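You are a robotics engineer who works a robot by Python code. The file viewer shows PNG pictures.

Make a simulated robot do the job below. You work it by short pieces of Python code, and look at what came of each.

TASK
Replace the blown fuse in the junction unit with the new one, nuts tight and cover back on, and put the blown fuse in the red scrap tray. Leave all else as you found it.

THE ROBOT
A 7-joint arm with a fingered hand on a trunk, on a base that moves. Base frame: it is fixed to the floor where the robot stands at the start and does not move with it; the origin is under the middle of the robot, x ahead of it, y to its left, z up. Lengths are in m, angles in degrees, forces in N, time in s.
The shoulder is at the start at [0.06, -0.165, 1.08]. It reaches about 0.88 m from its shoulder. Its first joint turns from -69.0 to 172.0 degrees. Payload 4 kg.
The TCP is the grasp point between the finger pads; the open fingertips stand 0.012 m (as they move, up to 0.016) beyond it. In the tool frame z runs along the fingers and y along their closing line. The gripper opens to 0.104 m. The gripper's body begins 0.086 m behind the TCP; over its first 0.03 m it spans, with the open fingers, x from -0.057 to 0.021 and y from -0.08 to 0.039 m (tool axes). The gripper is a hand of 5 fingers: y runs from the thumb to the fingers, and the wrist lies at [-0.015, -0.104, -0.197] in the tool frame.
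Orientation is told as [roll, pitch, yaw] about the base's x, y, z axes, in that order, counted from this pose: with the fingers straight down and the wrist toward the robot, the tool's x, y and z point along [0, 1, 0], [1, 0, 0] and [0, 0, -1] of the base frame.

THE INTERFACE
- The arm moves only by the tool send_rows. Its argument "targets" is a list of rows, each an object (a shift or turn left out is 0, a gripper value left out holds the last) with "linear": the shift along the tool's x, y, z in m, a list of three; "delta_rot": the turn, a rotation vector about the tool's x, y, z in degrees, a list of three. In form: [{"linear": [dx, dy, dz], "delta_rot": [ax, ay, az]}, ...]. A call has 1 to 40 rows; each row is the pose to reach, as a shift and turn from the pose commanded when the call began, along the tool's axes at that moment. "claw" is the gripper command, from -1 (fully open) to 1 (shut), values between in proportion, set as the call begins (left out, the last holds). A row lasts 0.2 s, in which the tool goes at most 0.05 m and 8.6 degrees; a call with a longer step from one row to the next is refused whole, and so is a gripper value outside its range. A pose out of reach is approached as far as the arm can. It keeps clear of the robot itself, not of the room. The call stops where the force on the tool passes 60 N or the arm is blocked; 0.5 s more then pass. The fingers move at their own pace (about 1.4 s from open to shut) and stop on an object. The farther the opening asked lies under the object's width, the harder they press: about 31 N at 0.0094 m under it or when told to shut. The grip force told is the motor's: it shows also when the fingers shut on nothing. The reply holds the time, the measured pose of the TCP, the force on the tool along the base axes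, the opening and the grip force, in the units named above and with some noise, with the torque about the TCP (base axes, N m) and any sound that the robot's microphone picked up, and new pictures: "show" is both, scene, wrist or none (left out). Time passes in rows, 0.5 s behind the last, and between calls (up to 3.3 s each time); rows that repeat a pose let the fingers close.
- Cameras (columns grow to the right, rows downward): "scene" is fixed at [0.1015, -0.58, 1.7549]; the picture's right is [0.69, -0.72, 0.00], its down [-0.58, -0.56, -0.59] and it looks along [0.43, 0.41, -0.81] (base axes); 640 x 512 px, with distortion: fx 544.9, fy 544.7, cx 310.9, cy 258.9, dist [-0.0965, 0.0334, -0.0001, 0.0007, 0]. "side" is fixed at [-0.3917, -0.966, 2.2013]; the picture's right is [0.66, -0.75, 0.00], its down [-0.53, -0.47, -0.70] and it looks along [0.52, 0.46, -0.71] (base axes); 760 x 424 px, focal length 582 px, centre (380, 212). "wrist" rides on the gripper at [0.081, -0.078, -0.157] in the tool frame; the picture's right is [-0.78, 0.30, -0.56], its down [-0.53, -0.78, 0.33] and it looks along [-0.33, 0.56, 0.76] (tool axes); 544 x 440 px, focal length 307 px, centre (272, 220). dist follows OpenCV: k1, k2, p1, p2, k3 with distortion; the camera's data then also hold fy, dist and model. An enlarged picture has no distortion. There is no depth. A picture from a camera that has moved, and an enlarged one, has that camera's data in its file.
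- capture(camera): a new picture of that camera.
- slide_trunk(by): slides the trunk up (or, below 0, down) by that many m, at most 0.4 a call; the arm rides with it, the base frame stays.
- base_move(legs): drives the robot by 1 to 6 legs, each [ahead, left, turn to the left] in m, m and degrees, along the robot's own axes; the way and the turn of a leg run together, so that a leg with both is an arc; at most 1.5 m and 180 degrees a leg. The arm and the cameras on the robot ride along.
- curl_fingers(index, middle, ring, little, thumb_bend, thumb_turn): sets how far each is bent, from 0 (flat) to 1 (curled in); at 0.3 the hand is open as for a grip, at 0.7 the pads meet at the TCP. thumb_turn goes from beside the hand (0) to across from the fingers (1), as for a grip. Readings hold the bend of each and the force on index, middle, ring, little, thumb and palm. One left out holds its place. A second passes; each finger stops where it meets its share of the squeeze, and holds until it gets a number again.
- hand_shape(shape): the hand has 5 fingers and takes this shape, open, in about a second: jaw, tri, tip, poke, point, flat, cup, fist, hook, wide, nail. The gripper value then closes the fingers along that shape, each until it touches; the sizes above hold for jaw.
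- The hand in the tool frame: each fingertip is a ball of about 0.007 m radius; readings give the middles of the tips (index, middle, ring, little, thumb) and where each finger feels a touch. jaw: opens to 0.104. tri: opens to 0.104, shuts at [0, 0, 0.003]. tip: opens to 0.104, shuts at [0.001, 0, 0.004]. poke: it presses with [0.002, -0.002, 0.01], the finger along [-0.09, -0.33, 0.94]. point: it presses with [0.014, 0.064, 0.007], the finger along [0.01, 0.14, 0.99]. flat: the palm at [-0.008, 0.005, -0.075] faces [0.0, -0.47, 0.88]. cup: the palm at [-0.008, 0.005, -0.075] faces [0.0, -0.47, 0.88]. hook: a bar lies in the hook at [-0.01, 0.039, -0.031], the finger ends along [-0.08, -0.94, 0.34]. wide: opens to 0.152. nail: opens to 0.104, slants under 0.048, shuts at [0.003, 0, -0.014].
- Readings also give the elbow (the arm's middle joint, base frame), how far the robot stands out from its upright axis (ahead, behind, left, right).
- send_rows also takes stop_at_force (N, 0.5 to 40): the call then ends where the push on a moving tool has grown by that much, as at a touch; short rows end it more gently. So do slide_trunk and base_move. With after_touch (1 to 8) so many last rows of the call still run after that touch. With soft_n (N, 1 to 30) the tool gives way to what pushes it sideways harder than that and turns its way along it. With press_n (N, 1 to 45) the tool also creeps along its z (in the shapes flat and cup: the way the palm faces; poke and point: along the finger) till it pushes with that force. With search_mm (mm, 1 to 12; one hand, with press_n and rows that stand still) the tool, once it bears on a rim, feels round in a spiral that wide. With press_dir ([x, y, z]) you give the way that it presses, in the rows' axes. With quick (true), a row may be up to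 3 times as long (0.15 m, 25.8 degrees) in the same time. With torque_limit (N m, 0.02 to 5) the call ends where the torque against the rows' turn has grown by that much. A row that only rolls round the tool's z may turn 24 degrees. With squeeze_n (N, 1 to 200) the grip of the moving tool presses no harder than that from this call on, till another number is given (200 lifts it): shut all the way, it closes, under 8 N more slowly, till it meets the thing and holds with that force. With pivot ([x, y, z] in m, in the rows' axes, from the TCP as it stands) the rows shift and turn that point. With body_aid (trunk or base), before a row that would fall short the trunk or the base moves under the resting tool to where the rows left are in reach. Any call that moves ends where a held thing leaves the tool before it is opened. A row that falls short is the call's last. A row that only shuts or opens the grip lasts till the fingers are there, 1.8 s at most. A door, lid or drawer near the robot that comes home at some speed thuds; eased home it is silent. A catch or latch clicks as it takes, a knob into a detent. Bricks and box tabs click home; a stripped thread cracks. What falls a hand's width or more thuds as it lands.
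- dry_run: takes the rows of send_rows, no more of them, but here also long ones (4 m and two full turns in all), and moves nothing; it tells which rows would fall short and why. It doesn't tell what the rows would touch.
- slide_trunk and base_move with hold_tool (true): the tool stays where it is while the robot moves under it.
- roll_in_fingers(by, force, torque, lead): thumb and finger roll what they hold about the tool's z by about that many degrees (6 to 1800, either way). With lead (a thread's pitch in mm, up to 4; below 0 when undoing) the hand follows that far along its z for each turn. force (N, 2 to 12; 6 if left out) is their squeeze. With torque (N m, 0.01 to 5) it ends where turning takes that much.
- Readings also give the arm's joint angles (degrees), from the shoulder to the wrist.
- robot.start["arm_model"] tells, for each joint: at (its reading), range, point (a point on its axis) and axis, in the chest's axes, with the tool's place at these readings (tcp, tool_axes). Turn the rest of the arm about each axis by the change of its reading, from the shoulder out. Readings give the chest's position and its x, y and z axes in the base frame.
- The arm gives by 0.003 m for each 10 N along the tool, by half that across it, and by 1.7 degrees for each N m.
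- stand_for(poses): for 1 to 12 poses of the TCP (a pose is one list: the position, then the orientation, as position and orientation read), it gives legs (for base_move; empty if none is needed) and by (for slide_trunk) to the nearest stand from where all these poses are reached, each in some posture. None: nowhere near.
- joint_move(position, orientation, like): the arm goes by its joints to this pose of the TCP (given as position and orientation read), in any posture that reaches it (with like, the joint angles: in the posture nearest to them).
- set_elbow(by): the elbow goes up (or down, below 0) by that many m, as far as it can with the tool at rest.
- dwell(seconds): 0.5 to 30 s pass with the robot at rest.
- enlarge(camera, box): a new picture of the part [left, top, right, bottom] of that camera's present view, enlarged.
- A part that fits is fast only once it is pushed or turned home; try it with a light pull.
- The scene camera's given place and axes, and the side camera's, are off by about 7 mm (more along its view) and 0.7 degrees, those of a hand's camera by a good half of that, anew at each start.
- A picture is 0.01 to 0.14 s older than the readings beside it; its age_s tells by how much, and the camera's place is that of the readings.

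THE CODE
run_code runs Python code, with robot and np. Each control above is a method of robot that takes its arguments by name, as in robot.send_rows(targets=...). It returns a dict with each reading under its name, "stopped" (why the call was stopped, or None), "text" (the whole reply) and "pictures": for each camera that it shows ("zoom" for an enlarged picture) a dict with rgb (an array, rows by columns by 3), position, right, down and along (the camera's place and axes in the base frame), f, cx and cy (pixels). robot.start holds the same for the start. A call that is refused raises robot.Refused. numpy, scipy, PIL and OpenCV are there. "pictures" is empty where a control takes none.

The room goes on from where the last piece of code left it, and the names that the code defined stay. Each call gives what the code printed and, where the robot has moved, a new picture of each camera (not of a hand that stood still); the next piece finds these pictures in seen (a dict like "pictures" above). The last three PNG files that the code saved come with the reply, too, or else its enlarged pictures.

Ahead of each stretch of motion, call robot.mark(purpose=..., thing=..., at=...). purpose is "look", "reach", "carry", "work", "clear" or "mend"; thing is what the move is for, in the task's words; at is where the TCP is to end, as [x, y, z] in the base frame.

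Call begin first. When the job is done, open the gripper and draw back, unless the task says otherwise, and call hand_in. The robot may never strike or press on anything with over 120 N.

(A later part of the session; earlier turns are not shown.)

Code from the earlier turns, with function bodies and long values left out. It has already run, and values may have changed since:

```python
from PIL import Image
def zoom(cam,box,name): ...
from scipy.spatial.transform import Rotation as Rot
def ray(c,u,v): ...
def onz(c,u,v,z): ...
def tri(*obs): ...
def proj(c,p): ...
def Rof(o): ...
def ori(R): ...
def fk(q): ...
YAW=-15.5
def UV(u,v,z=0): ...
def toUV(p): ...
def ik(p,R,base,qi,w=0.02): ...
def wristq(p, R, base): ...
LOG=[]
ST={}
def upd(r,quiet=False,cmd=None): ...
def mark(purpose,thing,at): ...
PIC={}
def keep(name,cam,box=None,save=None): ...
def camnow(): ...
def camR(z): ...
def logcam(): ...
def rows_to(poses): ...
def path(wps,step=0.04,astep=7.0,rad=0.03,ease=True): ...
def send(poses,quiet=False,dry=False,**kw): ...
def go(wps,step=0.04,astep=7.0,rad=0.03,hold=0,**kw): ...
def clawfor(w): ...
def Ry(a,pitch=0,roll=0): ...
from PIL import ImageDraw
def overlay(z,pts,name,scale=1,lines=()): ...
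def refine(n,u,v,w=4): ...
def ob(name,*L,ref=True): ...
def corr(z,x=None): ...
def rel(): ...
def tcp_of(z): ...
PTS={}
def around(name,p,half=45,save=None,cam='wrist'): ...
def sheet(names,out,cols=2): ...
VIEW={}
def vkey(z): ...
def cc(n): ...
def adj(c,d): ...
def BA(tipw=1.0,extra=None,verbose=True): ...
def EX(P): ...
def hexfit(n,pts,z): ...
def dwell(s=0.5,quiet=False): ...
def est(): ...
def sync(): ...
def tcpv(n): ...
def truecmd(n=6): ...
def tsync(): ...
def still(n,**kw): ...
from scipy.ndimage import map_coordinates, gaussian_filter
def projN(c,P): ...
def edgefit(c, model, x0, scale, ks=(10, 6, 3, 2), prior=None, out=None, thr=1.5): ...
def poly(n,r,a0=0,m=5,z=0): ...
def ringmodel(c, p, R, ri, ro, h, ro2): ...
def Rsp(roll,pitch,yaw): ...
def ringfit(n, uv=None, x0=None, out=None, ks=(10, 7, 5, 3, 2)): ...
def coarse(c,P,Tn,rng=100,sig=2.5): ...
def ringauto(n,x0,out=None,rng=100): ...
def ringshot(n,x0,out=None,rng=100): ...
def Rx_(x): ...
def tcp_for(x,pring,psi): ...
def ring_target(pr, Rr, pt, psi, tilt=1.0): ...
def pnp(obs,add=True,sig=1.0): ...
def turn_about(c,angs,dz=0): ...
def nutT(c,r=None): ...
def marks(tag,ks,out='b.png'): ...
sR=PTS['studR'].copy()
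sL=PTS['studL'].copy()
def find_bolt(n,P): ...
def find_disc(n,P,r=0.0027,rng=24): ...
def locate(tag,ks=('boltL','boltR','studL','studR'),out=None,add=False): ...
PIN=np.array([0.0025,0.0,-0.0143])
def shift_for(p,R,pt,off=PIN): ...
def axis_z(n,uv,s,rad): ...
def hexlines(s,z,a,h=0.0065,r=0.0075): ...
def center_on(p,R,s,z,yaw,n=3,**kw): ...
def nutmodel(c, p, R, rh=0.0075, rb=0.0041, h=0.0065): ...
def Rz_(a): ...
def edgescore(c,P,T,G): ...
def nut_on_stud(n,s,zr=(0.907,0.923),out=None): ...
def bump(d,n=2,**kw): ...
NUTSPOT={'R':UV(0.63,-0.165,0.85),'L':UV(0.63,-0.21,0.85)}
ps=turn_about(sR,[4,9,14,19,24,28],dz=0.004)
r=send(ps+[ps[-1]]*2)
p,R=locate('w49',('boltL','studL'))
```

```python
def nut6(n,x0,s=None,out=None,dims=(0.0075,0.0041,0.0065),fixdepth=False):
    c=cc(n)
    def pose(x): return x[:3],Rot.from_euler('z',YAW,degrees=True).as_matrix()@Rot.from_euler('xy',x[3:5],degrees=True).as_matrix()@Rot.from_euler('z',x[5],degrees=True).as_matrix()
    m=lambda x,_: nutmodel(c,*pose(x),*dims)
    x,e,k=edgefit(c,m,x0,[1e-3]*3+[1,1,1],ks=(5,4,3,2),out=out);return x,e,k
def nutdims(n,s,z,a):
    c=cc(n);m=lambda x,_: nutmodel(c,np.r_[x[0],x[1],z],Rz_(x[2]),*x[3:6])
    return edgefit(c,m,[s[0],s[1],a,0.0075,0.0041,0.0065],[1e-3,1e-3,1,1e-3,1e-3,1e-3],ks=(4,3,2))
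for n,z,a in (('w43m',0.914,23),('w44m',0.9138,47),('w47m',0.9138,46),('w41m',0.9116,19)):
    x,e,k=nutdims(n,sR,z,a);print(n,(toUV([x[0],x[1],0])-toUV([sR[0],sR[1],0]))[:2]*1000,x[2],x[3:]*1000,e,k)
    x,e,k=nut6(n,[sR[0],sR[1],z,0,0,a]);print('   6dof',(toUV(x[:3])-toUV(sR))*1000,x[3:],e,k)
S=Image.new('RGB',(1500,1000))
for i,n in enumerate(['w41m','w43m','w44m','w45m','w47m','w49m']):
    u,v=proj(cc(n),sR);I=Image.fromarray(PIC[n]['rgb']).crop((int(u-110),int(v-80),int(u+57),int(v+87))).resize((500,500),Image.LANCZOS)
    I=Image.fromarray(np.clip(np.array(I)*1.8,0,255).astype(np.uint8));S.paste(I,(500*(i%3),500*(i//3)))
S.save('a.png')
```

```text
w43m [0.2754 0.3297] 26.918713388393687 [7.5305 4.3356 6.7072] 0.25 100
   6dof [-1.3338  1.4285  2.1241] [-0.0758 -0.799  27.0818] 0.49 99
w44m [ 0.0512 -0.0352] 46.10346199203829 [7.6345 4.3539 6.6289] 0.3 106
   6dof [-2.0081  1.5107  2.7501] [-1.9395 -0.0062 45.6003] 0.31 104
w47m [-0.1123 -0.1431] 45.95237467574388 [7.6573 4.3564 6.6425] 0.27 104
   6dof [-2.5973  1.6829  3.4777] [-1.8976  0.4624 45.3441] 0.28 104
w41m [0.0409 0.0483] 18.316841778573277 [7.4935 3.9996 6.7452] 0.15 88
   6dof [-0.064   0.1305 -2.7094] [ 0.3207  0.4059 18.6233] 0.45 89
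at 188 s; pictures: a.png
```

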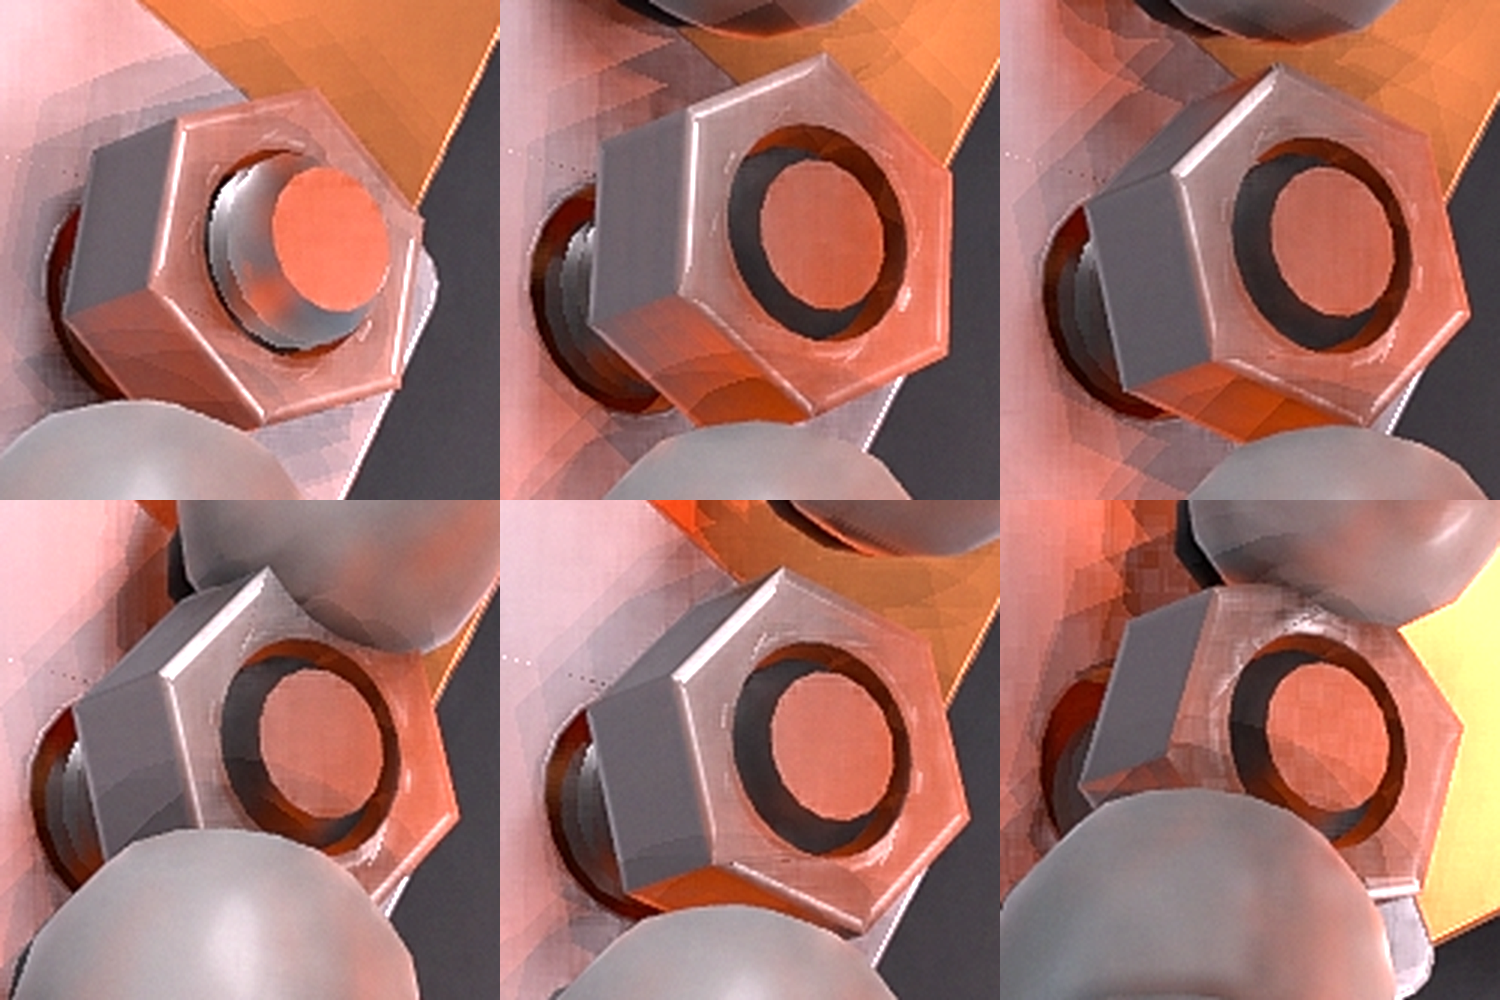

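```python
ND=(0.00755,0.00435,0.00665)
def ballmask(c,U,tips):
    ok=np.ones(len(U),bool)
    for P,rad in tips:
        uv=proj(c,P);ok&=np.linalg.norm(U-uv,axis=1)>c['f']*rad/np.linalg.norm(P-c['position'])
    return ok
def nutpose(x): return x[:3],Rot.from_euler('z',YAW,degrees=True).as_matrix()@Rot.from_euler('xy',x[3:5],degrees=True).as_matrix()@Rot.from_euler('z',x[5],degrees=True).as_matrix()
def nut6(n,x0,ft=None,out=None,ks=(6,5,4,3,2),search=True):
    c=cc(n);tp,tR=tcpv(n);tips=[]
    if ft is not None: tips=[(tp+tR@np.array(ft[4]),0.0088)]
    def m(x,_):
        P,T,v=nutmodel(c,*nutpose(x),*ND);return P,T,v&ballmask(c,projN(c,P),tips)
    x0=np.array(x0,float)
    if search:
        G=[np.gradient(gaussian_filter(c['rgb'][...,k].astype(float),1.8)) for k in range(3)];best=(-1,)
        for tx in (-10,-5,0,5,10):
          for ty in (-10,-5,0,5,10):
            for da in (-8,-4,0,4,8):
                x=x0+[0,0,0,tx,ty,da];P,T,v=m(x,0);sc=edgescore(c,P[v],T[v],G)
                if sc>best[0]: best=(sc,x)
        x0=best[1]
    x,e,k=edgefit(c,m,x0,[1e-3]*3+[1,1,1],ks=ks,out=out);return x,e,k
FT={l['clock']:l['fingertips'] for l in LOG}
for n,t,a,uv in (('w45m',181.3,46,(254,243)),('w46m',182.4,46,(248,244)),('w48m',185.8,46,(266,243)),('w49m',187.6,51,(258,248))):
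    x,e,k=nut6(n,np.r_[onz(cc(n),*uv,0.9138),0,0,a],FT[t],out='a.png');print(n,(toUV(x[:3])-toUV(sR))*1000,x[3:],e,k)
```

```text
w45m [-1.2267  0.9347  0.7409] [-1.0585  2.0347 45.6484] 0.27 76
w46m [-0.9813  0.1294  1.0699] [-1.0195  2.1543 45.4383] 0.28 72
w48m [-0.4174  0.6085  0.2836] [-0.9432  1.0816 45.9252] 0.32 85
w49m [-0.6236  0.2544  0.0482] [-0.301  -1.394  45.6415] 0.32 74
at 188 s; pictures: a.png
```

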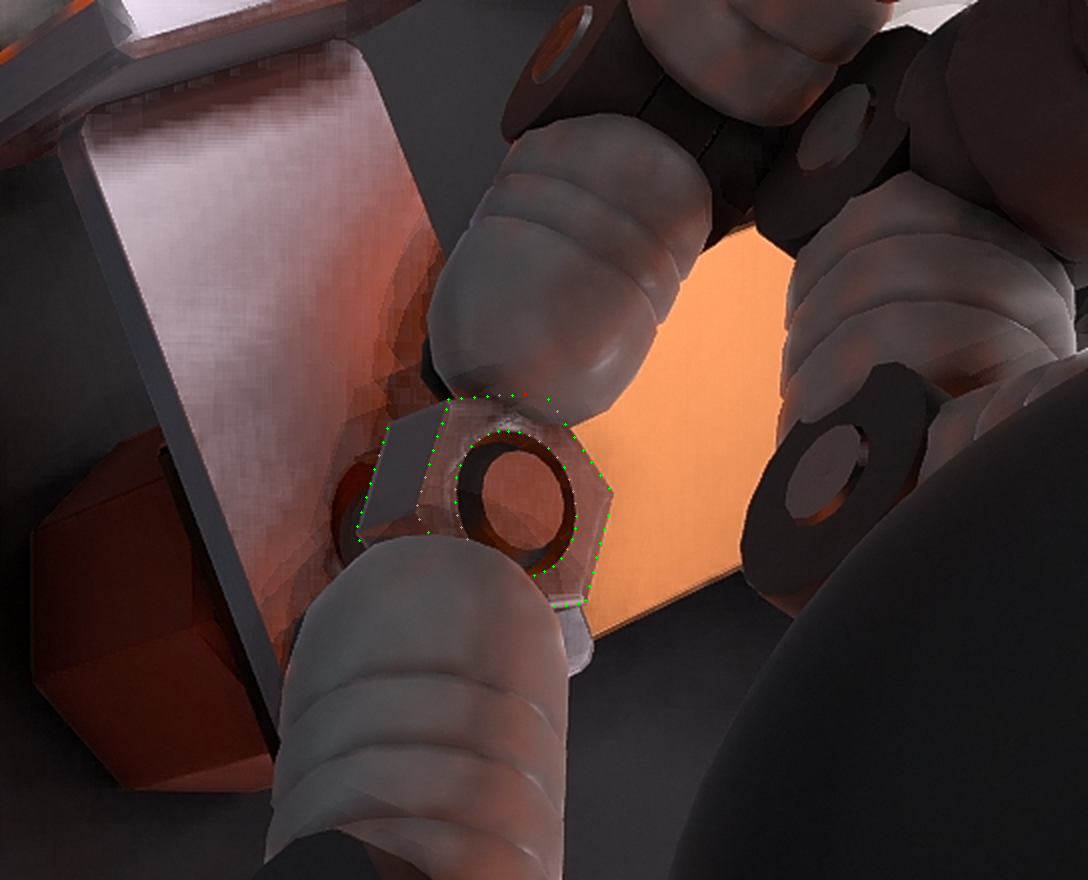

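```python
mark('mend','right nut',ST['p']-[0,0,0.003])
r=still(1,claw=clawfor(0.019),quiet=True)
p,R=locate('w50',('boltL','studL'));print('pinch',toUV(p+R@PIN))
keep('w50m','wrist',[226,220,336,309]);x,e,k=nut6('w50m',np.r_[sR[:2],0.9138,0,0,46],r['fingertips']);print((toUV(x[:3])-toUV(sR))*1000,x[3:],e,k)
PIN=np.array([0.0028,-0.0004,-0.0145])
r=center_on(p,R,sR,0.9099,15,n=5)
p,R=locate('w51',('boltL','studL'));print('pinch',toUV(p+R@PIN))
r=still(3,claw=1.0,squeeze_n=15);print(r['fingertips'])
p,R=locate('w52',('boltL','studL'))
keep('w52m','wrist',[226,220,336,309]);x,e,k=nut6('w52m',np.r_[sR[:2],0.9138,0,0,46],r['fingertips'],out='a.png');print((toUV(x[:3])-toUV(sR))*1000,x[3:],e,k)
```

```text
found ['boltL', 'studL']
pnp [-0.1602 -0.0974  0.0045] [-0.0089 -0.0301  0.0245] res [ 0.3 -0.6 -0.3  0.5]
tcp [ 0.5737 -0.0057  0.8985] [-0.1296  0.0701 26.843 ]
pinch [ 0.572  -0.0038  0.9128]
[-0.2039  0.074  -0.6307] [-0.1337 -1.7174 69.4219] 0.29 104
t 190.7 p [ 0.5513 -0.1589  0.8948] uv [ 0.5737 -0.0058  0.8948] o [0.0, 0.1, -0.5] F [-0.3, 0.4, -0.5] T [0.01, 0.0, 0.0] w 0.0187 ff 0.1 stop None
    finger forces: [0.0, 0.1, 0.1, 0.1, 0.1, 0.0] | joint angles: [107.0, 72.7, -106.7, 119.5, 72.0, -56.5, 38.4] | joints allow a turn about the tool's z of: [140.0, -190.0]
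found ['boltL', 'studL']
pnp [-0.1332 -0.8241 -0.028 ] [-0.0237 -0.0403  0.057 ] res [-0.2 -1.5  0.2  1. ]
tcp [ 0.5729 -0.0067  0.8959] [ 0.0576  0.0797 -0.4998]
pinch [ 0.5718 -0.0041  0.9104]
t 192.2 p [ 0.5512 -0.1592  0.8947] uv [ 0.5737 -0.0061  0.8947] o [0.0, 0.1, -0.5] F [0.0, -0.3, -0.2] T [-0.01, -0.01, 0.0] w 0.009 ff 14.9 stop None
    mean force: [-0.08, -0.35, 0.29] | finger forces: [11.7, 0.0, 0.0, 0.1, 11.8, 0.1] | touch: [[0.0026, 0.0066, -0.0153], -, -, -, [0.0042, -0.0059, -0.0167]] | joint angles: [107.0, 72.7, -106.7, 119.5, 72.1, -56.5, 38.3] | joints allow a turn about the tool's z of: [140.0, -190.0]
[[0.0041, 0.0115, -0.014], [-0.0095, -0.005, -0.0544], [-0.0237, -0.0068, -0.0636], [-0.0362, -0.0073, -0.068], [0.0033, -0.0123, -0.0159]]
found ['boltL', 'studL']
pnp [-0.1599 -0.9025 -0.0387] [-0.0253 -0.0399  0.0556] res [-0.2 -1.5  0.2  1.1]
tcp [ 0.5729 -0.0071  0.8958] [ 0.0813  0.0926 -0.4538]
[-4.4559  2.6474  6.2192] [-0.0505 18.6185 50.9271] 0.32 69
at 192 s; pictures: scene, wrist, side, a.png
```

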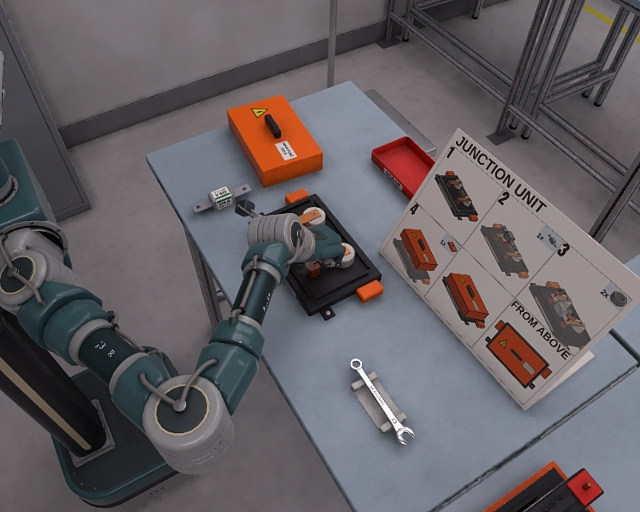

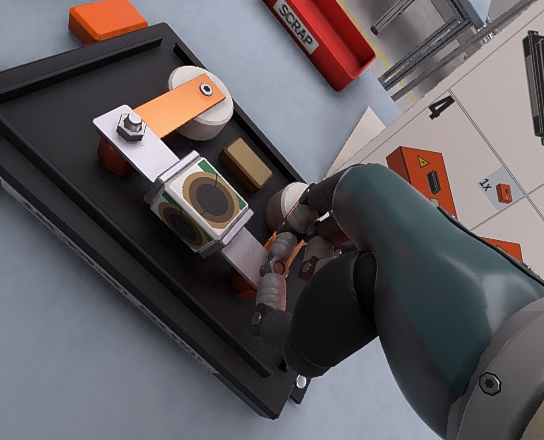

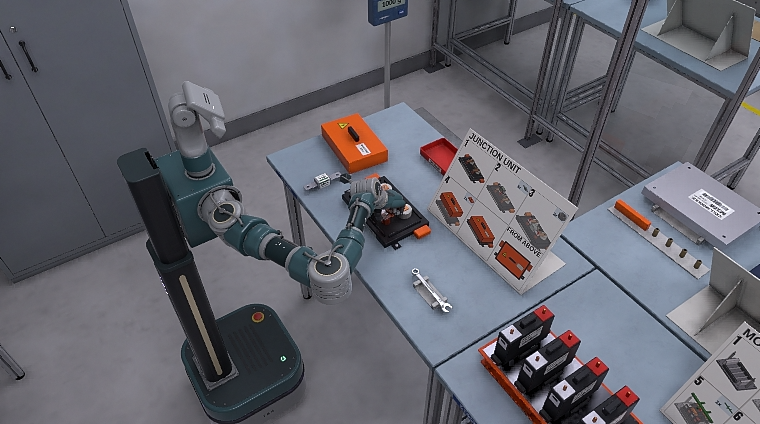

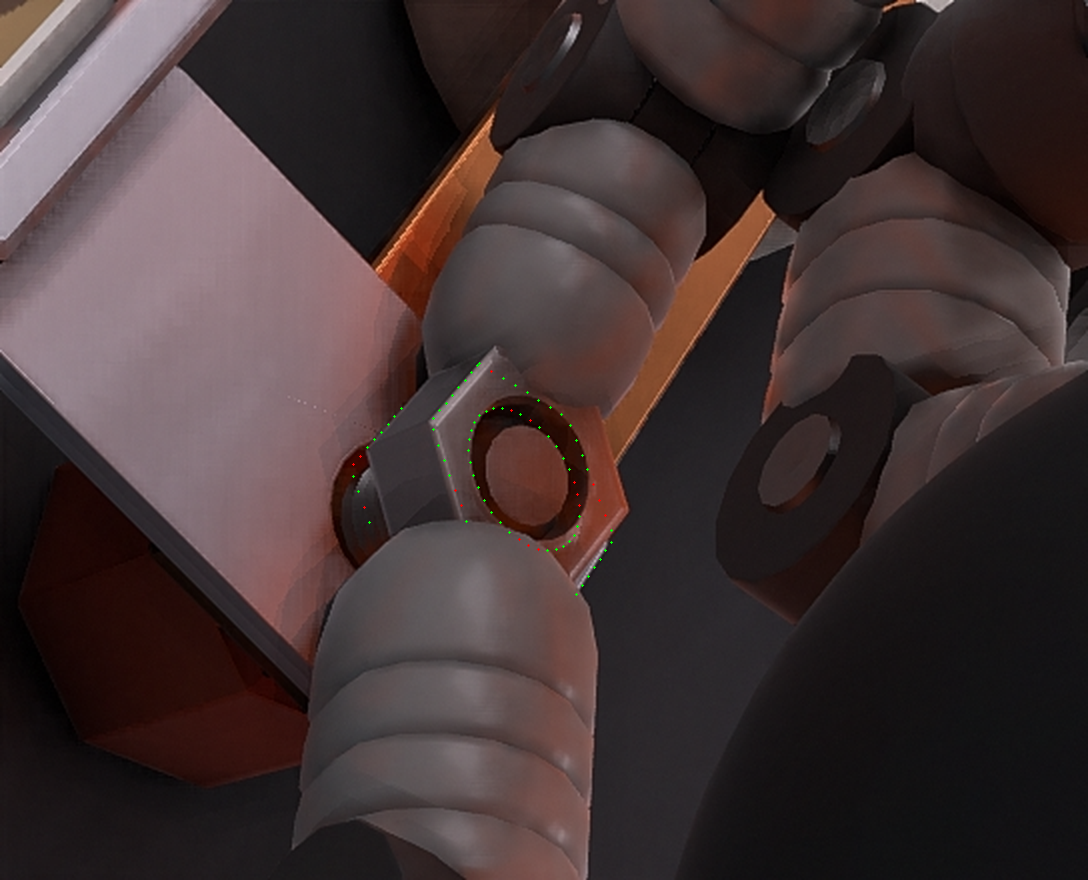

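```python
mark('carry','right nut',NUTSPOT['R']-[0,0,0.006])
p0=ST['cp'].copy()
r=send([(p0+[0,0,dz],ST['cR']) for dz in (0.001,0.0025,0.004,0.006,0.009,0.013)],stop_at_force=5);print(r['fingertips'])
keep('w53m','wrist',[226,220,336,309],'a.png')
```

```text
t 193.9 p [ 0.5496 -0.1604  0.909 ] uv [ 0.5725 -0.0077  0.909 ] o [-0.1, 0.1, -0.5] F [-0.7, -0.2, -0.6] T [-0.02, 0.02, -0.01] w 0.0089 ff 15.0 stop None
    finger forces: [11.6, 0.0, 0.1, 0.1, 11.6, 0.1] | touch: [[0.0029, 0.0067, -0.0137], -, -, -, [0.0022, -0.0046, -0.0161]] | joint angles: [108.1, 72.8, -105.6, 119.4, 73.9, -58.1, 37.4] | joints allow a turn about the tool's z of: [140.0, -190.0]
[[0.0029, 0.0111, -0.0139], [-0.0088, -0.0017, -0.059], [-0.0256, -0.0045, -0.065], [-0.0369, -0.0059, -0.071], [0.0033, -0.0123, -0.0159]]
at 194 s; pictures: scene, wrist, side, a.png
```

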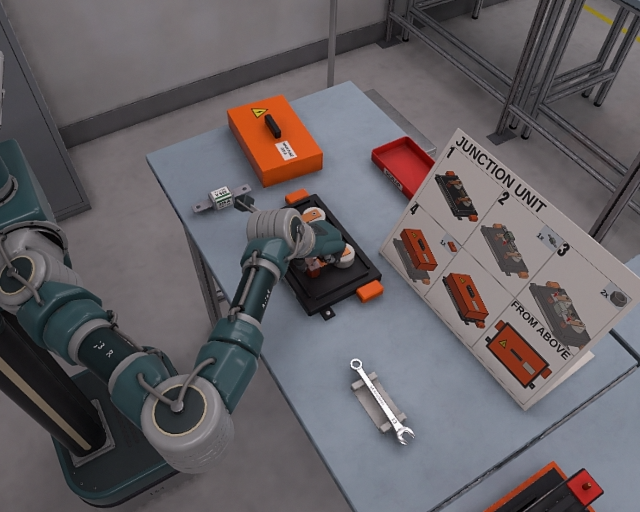

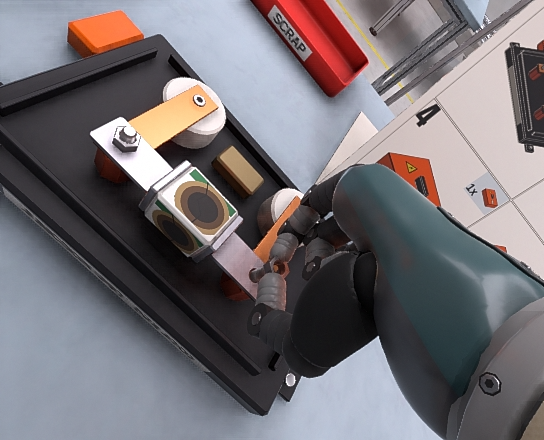

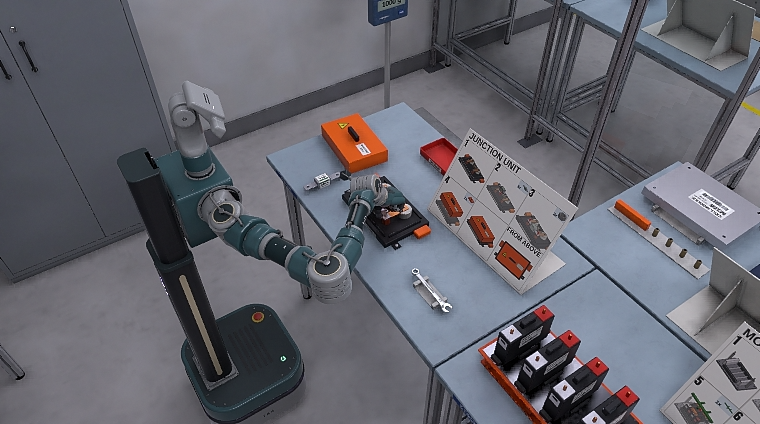

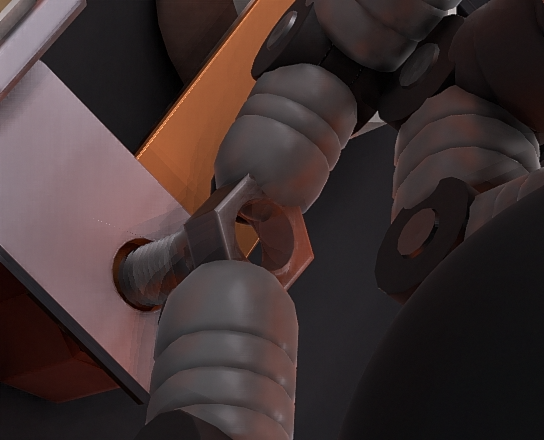

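```python
def at_pinch(s,z,yaw): return np.r_[s[:2],z]-Ry(yaw)@PIN,Ry(yaw)
tsync()
s=NUTSPOT['R']
r=go([at_pinch(UV(0.58,-0.03),0.935,13),at_pinch(s,0.925,0),at_pinch(s,0.868,0)],step=0.03,rad=0.025)
r=go([at_pinch(s,0.853,0)],step=0.003,stop_at_force=2.0);print(r['fingertips'])
keep('w54m','wrist',[226,220,336,309],'a.png')
```

```text
t 196.3 p [ 0.5629 -0.33    0.8517] uv [ 0.6306 -0.1676  0.8517] o [0.4, 0.3, -15.2] F [0.0, -0.8, -0.4] T [0.0, 0.04, -0.01] w 0.0089 ff 14.7 stop None
    finger forces: [11.5, 0.1, 0.1, 0.1, 11.5, 0.0] | touch: [[0.0031, 0.0077, -0.0138], -, -, -, [0.0026, -0.0057, -0.0155]] | joint angles: [100.4, 76.4, -107.9, 96.5, 75.9, -47.9, 26.6] | joints allow a turn about the tool's z of: [180.0, -130.0]
t 198.1 p [ 0.563  -0.3317  0.8426] uv [ 0.6312 -0.1692  0.8426] o [0.4, 0.3, -15.3] F [-0.5, 0.3, 0.4] T [0.0, 0.0, 0.03] w 0.0089 ff 15.0 stop stopped in row 6: the force on the tool changed by as much as was asked; the commanded pose now lies on the row's line, as far along as the tool got
    finger forces: [12.5, 0.0, 0.0, 0.1, 11.9, 0.1] | touch: [[0.0033, 0.0072, -0.0144], -, -, -, [0.0028, -0.0066, -0.0162]] | joint angles: [99.2, 76.2, -108.0, 96.2, 75.3, -46.6, 26.9] | joints allow a turn about the tool's z of: [180.0, -130.0] | stopped in row 6: the force on the tool changed by as much as was asked; the commanded pose now lies on the row's line, as far along as the tool got
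[[0.0029, 0.0111, -0.0139], [-0.0088, -0.0017, -0.059], [-0.0256, -0.0045, -0.065], [-0.0369, -0.0059, -0.071], [0.0033, -0.0123, -0.0159]]
at 198 s; pictures: scene, wrist, side, a.png
```

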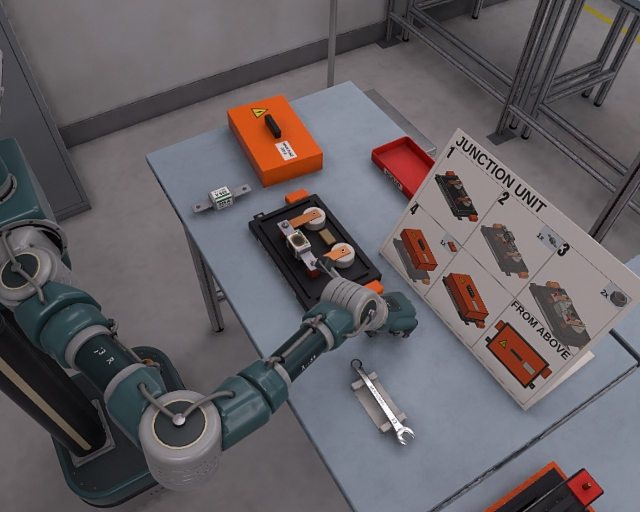

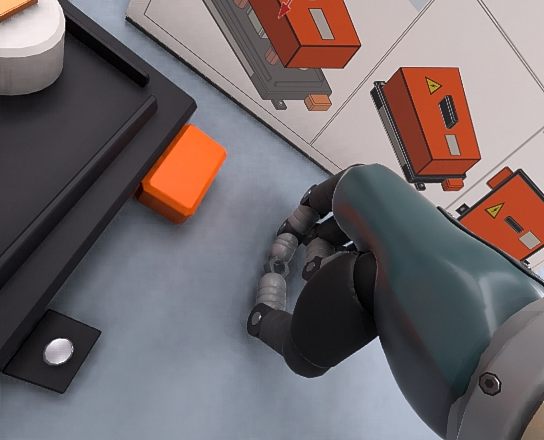

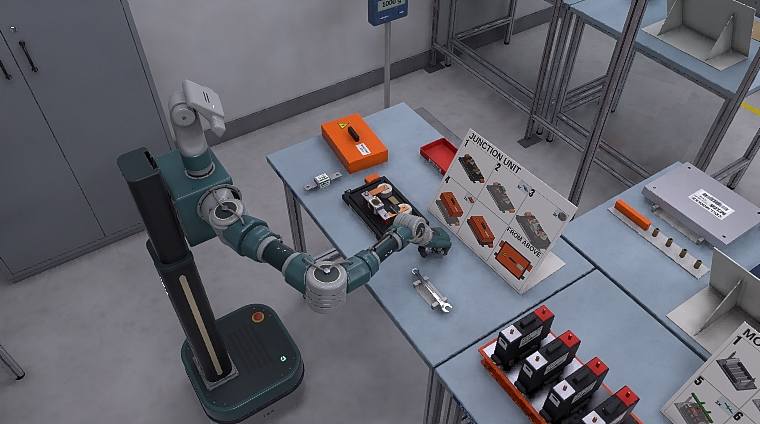

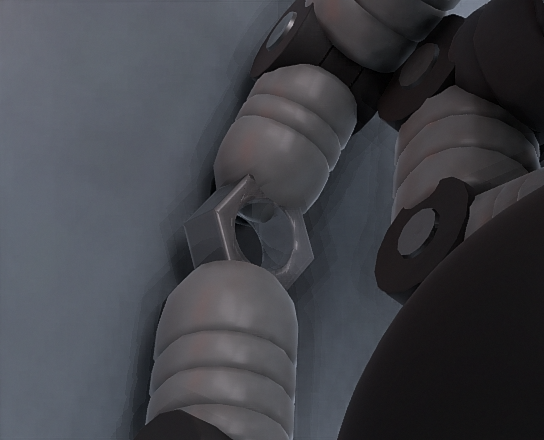

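```python
mark('clear','right nut',ST['cp']+[0,0,0.03])
tsync()
r=still(1,claw=clawfor(0.022))
keep('w55m','wrist',[226,220,336,309],'a.png')
mark('reach','left nut',at_pinch(sL,0.91,4)[0])
r=go([at_pinch(s,0.93,0),at_pinch(UV(0.59,-0.04),0.948,2),at_pinch(sL,0.945,4),at_pinch(sL,0.926,4)],step=0.035,rad=0.02,hold=1)
p,R=locate('w56',('boltL','studL'),out='b.png');print('pinch',toUV(p+R@PIN))
keep('s_nut1','scene',[350,290,430,354],'c.png')
```

```text
t 199.6 p [ 0.563  -0.332   0.8435] uv [ 0.6312 -0.1695  0.8435] o [0.3, 0.3, -15.1] F [-0.8, 0.3, 1.0] T [0.0, 0.0, 0.0] w 0.0217 ff 0.0 stop None
    mean force: [0.14, 0.07, 0.22] | finger forces: [0.9, 0.0, 0.0, 0.1, 0.0, 0.0] | touch: [[0.0056, 0.0135, -0.0068], -, -, -, -] | joint angles: [99.3, 76.4, -108.0, 96.3, 75.3, -46.7, 27.0] | joints allow a turn about the tool's z of: [180.0, -130.0]
t 202.6 p [ 0.5814 -0.052   0.9112] uv [0.5742 0.1053 0.9112] o [0.3, 0.3, -11.8] F [-1.1, 0.2, -0.5] T [-0.02, -0.01, -0.01] w 0.0223 ff 0.1 stop None
    finger forces: [0.1, 0.0, 0.0, 0.0, 0.1, 0.0] | joint angles: [105.7, 53.6, -102.7, 123.1, 62.8, -70.9, 72.3] | joints allow a turn about the tool's z of: [130.0, -220.0]
found ['boltL', 'studL']
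pnp [ 0.1224 -1.1202  0.2082] [-0.0248  0.015   0.0185] res [-0.6  0.   0.7 -0. ]
tcp [0.5732 0.1045 0.9132] [  0.3013   0.3404 -11.8024]
pinch [0.5727 0.1072 0.9277]
at 203 s; pictures: scene, wrist, side, a.png, b.png, c.png
```

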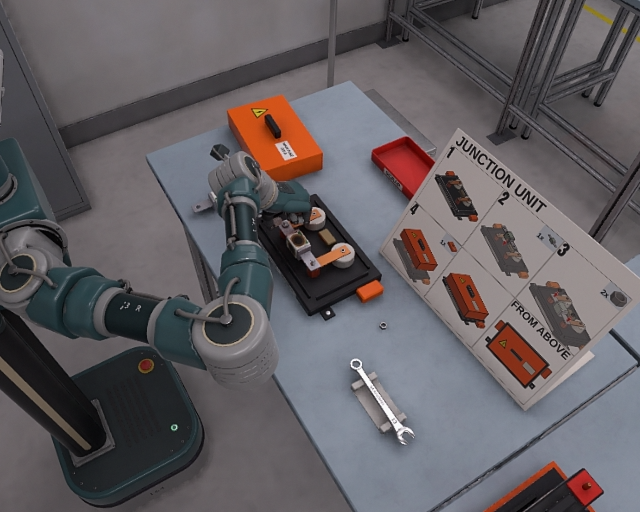

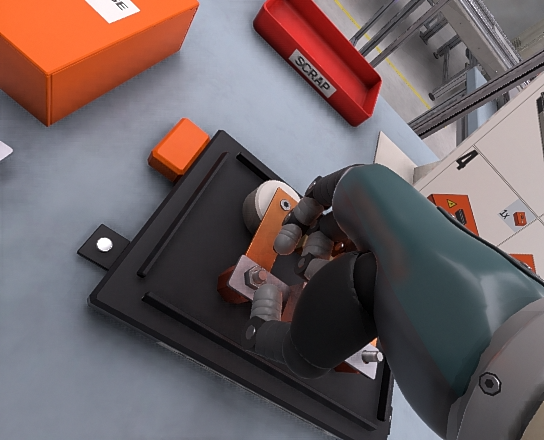

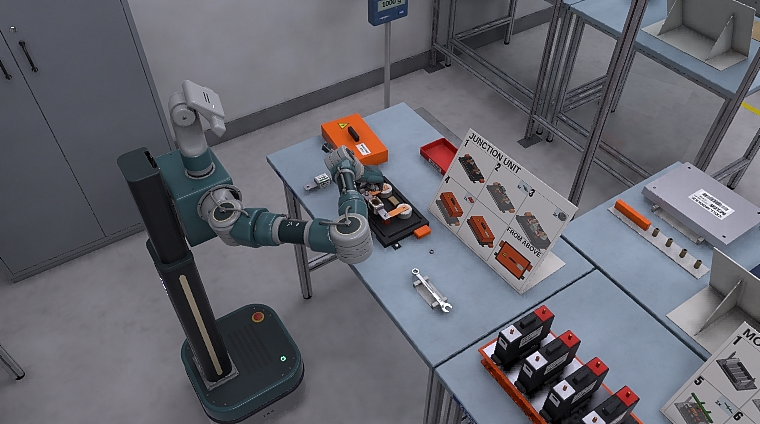

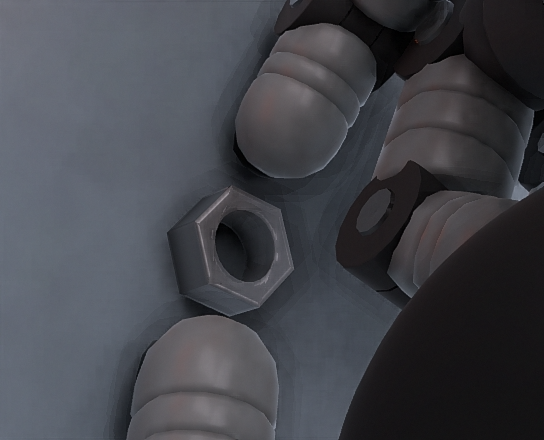

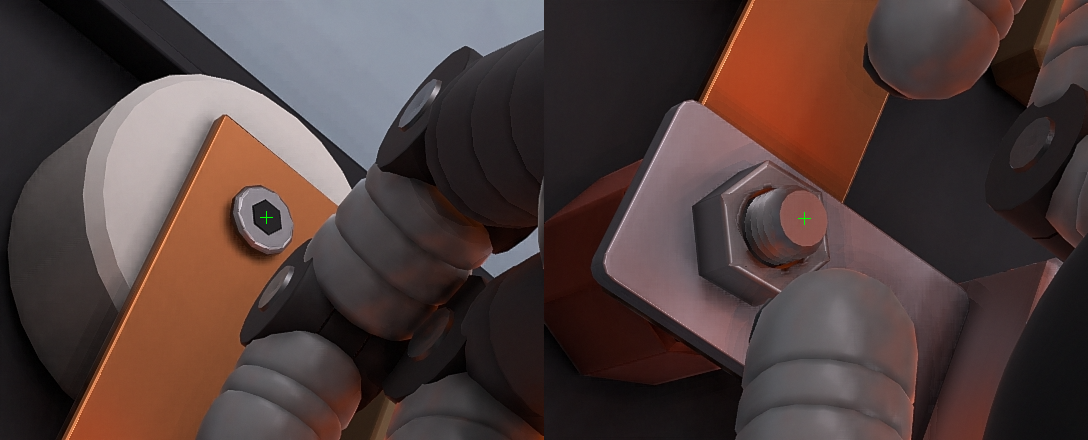

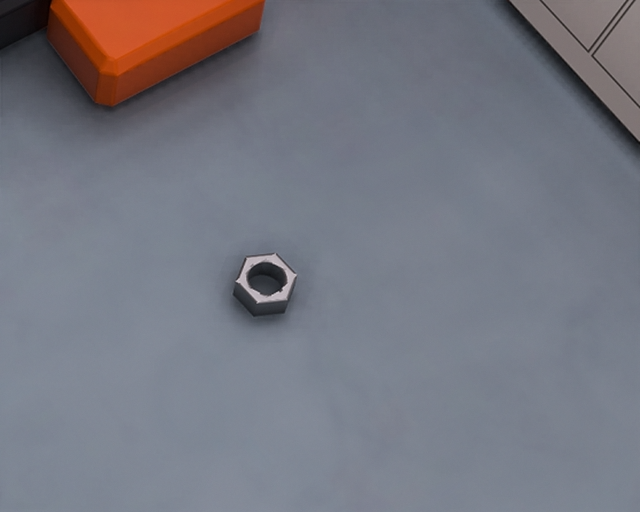

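```python
r=center_on(p,R,sL,0.9102,4,n=4,stop_at_force=3)
p,R=locate('w57',('boltL','studL'));print('pinch',toUV(p+R@PIN))
if not r['stopped'] and np.linalg.norm((p+R@PIN-sL)[:2])<0.0013 and abs((p+R@PIN)[2]-0.9102)<0.001:
    mark('work','left nut',ST['cp'])
    r=upd(robot.roll_in_fingers(by=-600,force=6));print(r['fingertips']);logcam()
    keep('w58m','wrist',[226,220,336,309])
    p,R=locate('w58',('boltL','studL'))
    x=nut_on_stud('w58m',sL,out='a.png')
```

```text
t 203.7 p [ 0.5796 -0.051   0.895 ] uv [0.5721 0.1057 0.895 ] o [0.2, -0.2, -11.2] F [-0.5, -0.2, -0.5] T [0.01, -0.02, 0.0] w 0.0223 ff 0.1 stop None
    finger forces: [0.0, 0.1, 0.1, 0.0, 0.0, 0.1] | joint angles: [103.5, 53.7, -103.6, 123.8, 59.4, -69.8, 73.5] | joints allow a turn about the tool's z of: [110.0, -220.0]
found ['boltL', 'studL']
pnp [ 0.0596 -2.0174  0.5927] [-0.0183  0.0298  0.0798] res [-15.3  -0.3   3.8   0.3]
tcp [0.5728 0.1033 0.8962] [  0.1305  -0.1323 -11.1747]
pinch [0.5721 0.106  0.9107]
at 204 s; pictures: scene, wrist, side, 608_zoom.png, 610_zoom.png
```

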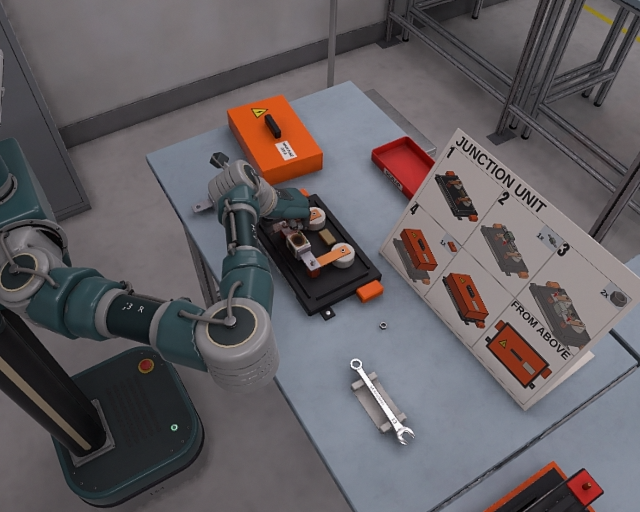

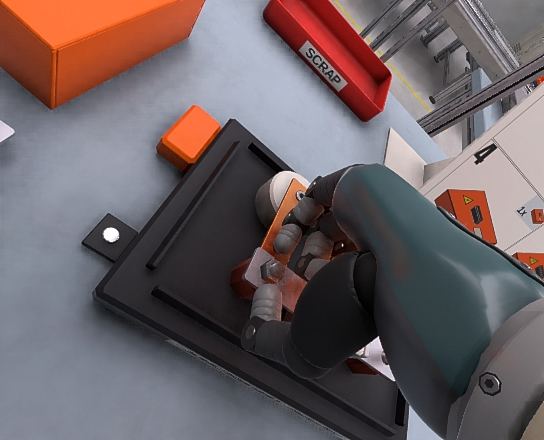

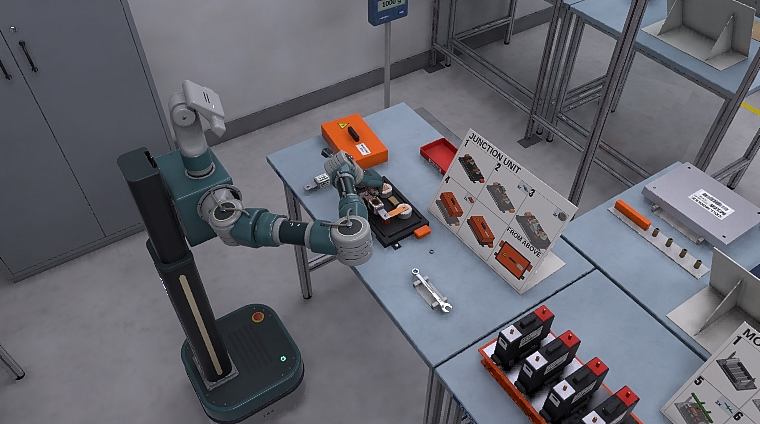

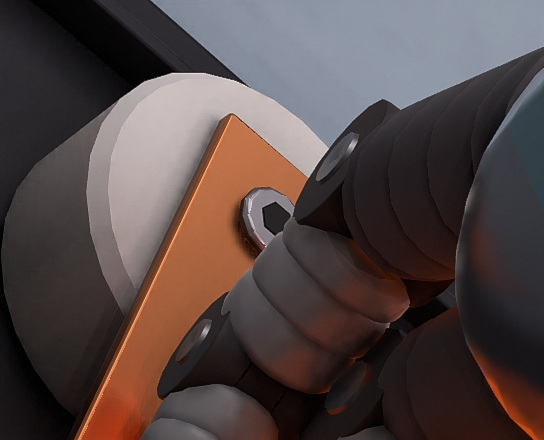

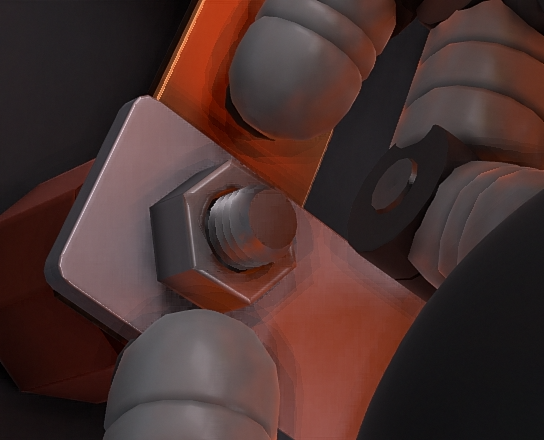

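```python
print(find_bolt('w57boltL',PTS['boltL']),find_disc('w57studL',PTS['studL']))
VIEW.pop(vkey(PIC['w57boltL']))
pnp([('boltL','w57boltL',(277.5,217)),('studL','w57studL',(274,220))])
p,R=tcpv('w57boltL');print('pinch',toUV(p+R@PIN))
keep('w57f','wrist',[65,198,157,273],'a.png')
print(toUV(onz(cc('w57f'),272,219,PTS['foot'][2])),toUV(onz(cc('s_base'),132,122,PTS['foot'][2])),toUV(onz(cc('w0a'),324,289,PTS['foot'][2])))
overlay(cc('w57studL'),[sL],'b.png',2,lines=hexlines(sL,0.9089,34))
```

```text
(np.float64(275.13775510204084), np.float64(217.9812925170068)) ((np.float64(232.74098496369524), np.float64(221.70382550737776)), np.float64(0.0026947173762777374), 0.32, 30)
pnp [ 0.4972 -0.3782 -1.0349] [ 0.0079  0.0376 -0.0291] res [-0.1  1.5  0.1 -1. ]
pinch [0.5719 0.1076 0.909 ]
[0.554  0.1931 0.8582] [0.5545 0.1946 0.8582] [0.5536 0.194  0.8582]
at 204 s; pictures: a.png, b.png
```

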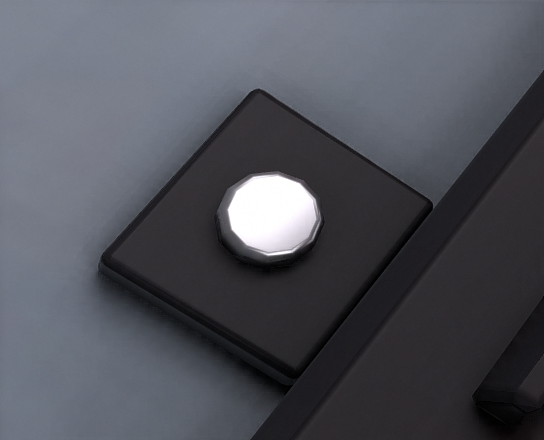

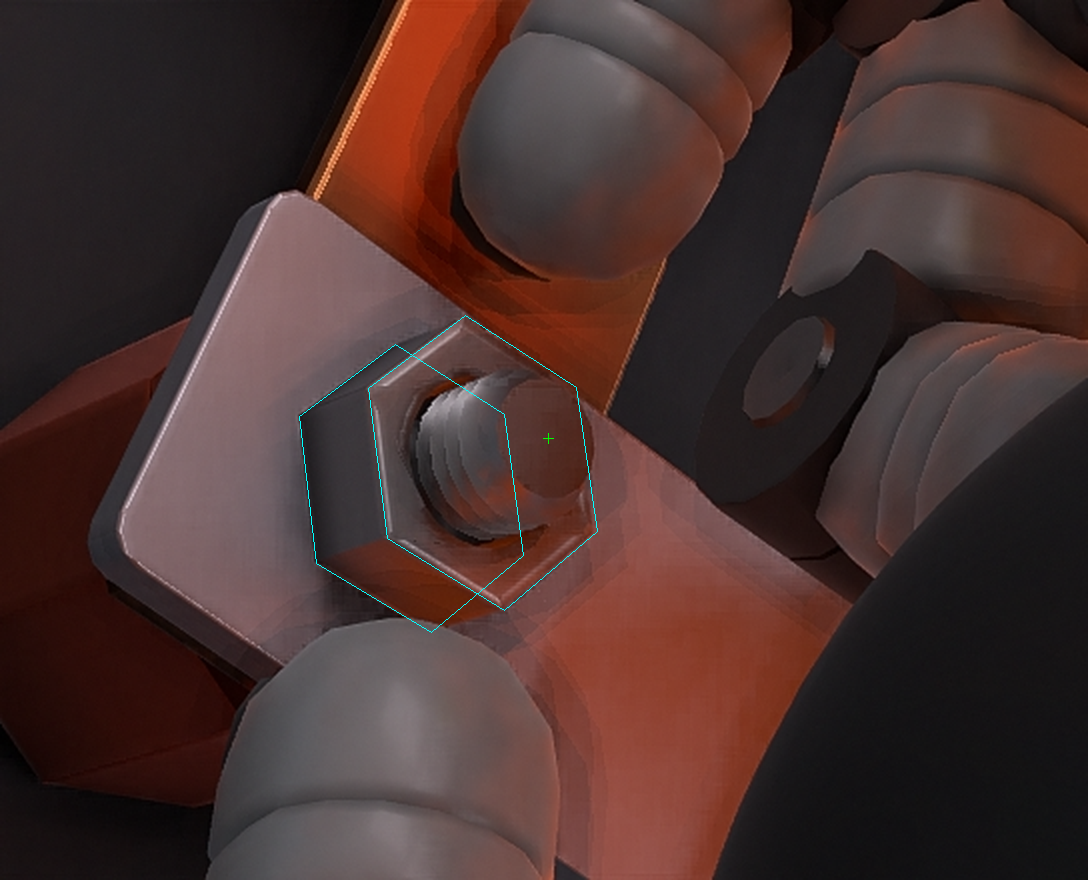

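```python
PTS['footL']=UV(0.5542,0.1935,0.8582)
print(find_disc('w57f',PTS['footL'],0.0042),proj(cc('w57f'),PTS['footL']))
def locate(tag,ks=('boltL','boltR','studL','studR','foot','footL'),out=None,add=False):
    obs=[];c0=corr(dict(camnow(),cam='wrist'));names=[]
    for k in ks:
        u,v=proj(c0,PTS[k])
        if not(8<u<536 and 8<v<432): continue
        around(tag+k,PTS[k],46);names.append(tag+k)
        uv=find_bolt(tag+k,PTS[k]) if k.startswith('bolt') else find_disc(tag+k,PTS[k],0.0042 if k.startswith('foot') else 0.003,20)[0]
        if uv is not None and np.linalg.norm(proj(corr(PIC[tag+k]),PTS[k])-uv)<28: obs.append((k,tag+k,uv))
    print('found',[o[0] for o in obs])
    if obs: pnp(obs,add=add)
    if out:
        S=Image.new('RGB',(1088,440*((len(names)+1)//2)))
        for i,n in enumerate(names):
            I=Image.fromarray(PIC[n]['rgb']);d=ImageDraw.Draw(I);u,v=proj(cc(n),PTS[n[len(tag):]]);d.line([u-6,v,u+6,v],fill=(0,255,0));d.line([u,v-6,u,v+6],fill=(0,255,0));S.paste(I,(544*(i%2),440*(i//2)))
        S.save(out)
    p,R=tcpv(names[0]);print('tcp',toUV(p),ori(R),'pinch',toUV(p+R@PIN));return p,R
mark('work','left nut',ST['cp'])
r=upd(robot.roll_in_fingers(by=-600,force=6));print(r['fingertips']);logcam()
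keep('w58m','wrist',[226,220,336,309])
p,R=locate('w58',('boltL','studL','footL'),out='b.png')
x=nut_on_stud('w58m',sL,out='a.png')
```

```text
(None, np.float64(0.004218440790605465), 0.57, 38) [269.9717 215.0801]
t 205.3 p [ 0.5812 -0.0529  0.894 ] uv [0.5742 0.1043 0.894 ] o [0.2, -0.2, -11.2] F [3.0, 0.3, 0.4] T [0.0, 0.03, 0.01] w 0.0126 ff 5.8 stop the grip shut on nothing
    mean force: [0.92, -0.03, 0.46] | finger forces: [6.1, 0.0, 0.1, 0.0, 2.8, 0.0] | touch: [[-0.0009, 0.009, -0.0083], -, -, -, [0.0015, -0.0081, -0.0142]] | joint angles: [103.4, 53.7, -103.6, 123.7, 59.3, -69.7, 73.4] | fingers rolled: 0.0 | strokes: 0 | stopped: the grip shut on nothing
[[0.0026, 0.0133, -0.0133], [-0.0079, -0.0042, -0.0529], [-0.0255, -0.0072, -0.0613], [-0.0361, -0.008, -0.0679], [0.0033, -0.0142, -0.0155]]
found ['studL']
pnp [-0.3036 -0.8147  0.2675] [-0.0317  0.0072 -0.018 ] res [0.1 0.1]
tcp [0.573  0.105  0.8951] [  0.0099  -0.041  -11.2871] pinch [0.5724 0.1077 0.9096]
w58m nut top 0.9085 angle 33.7 0.51 88
at 206 s; pictures: scene, wrist, side, b.png, a.png
```

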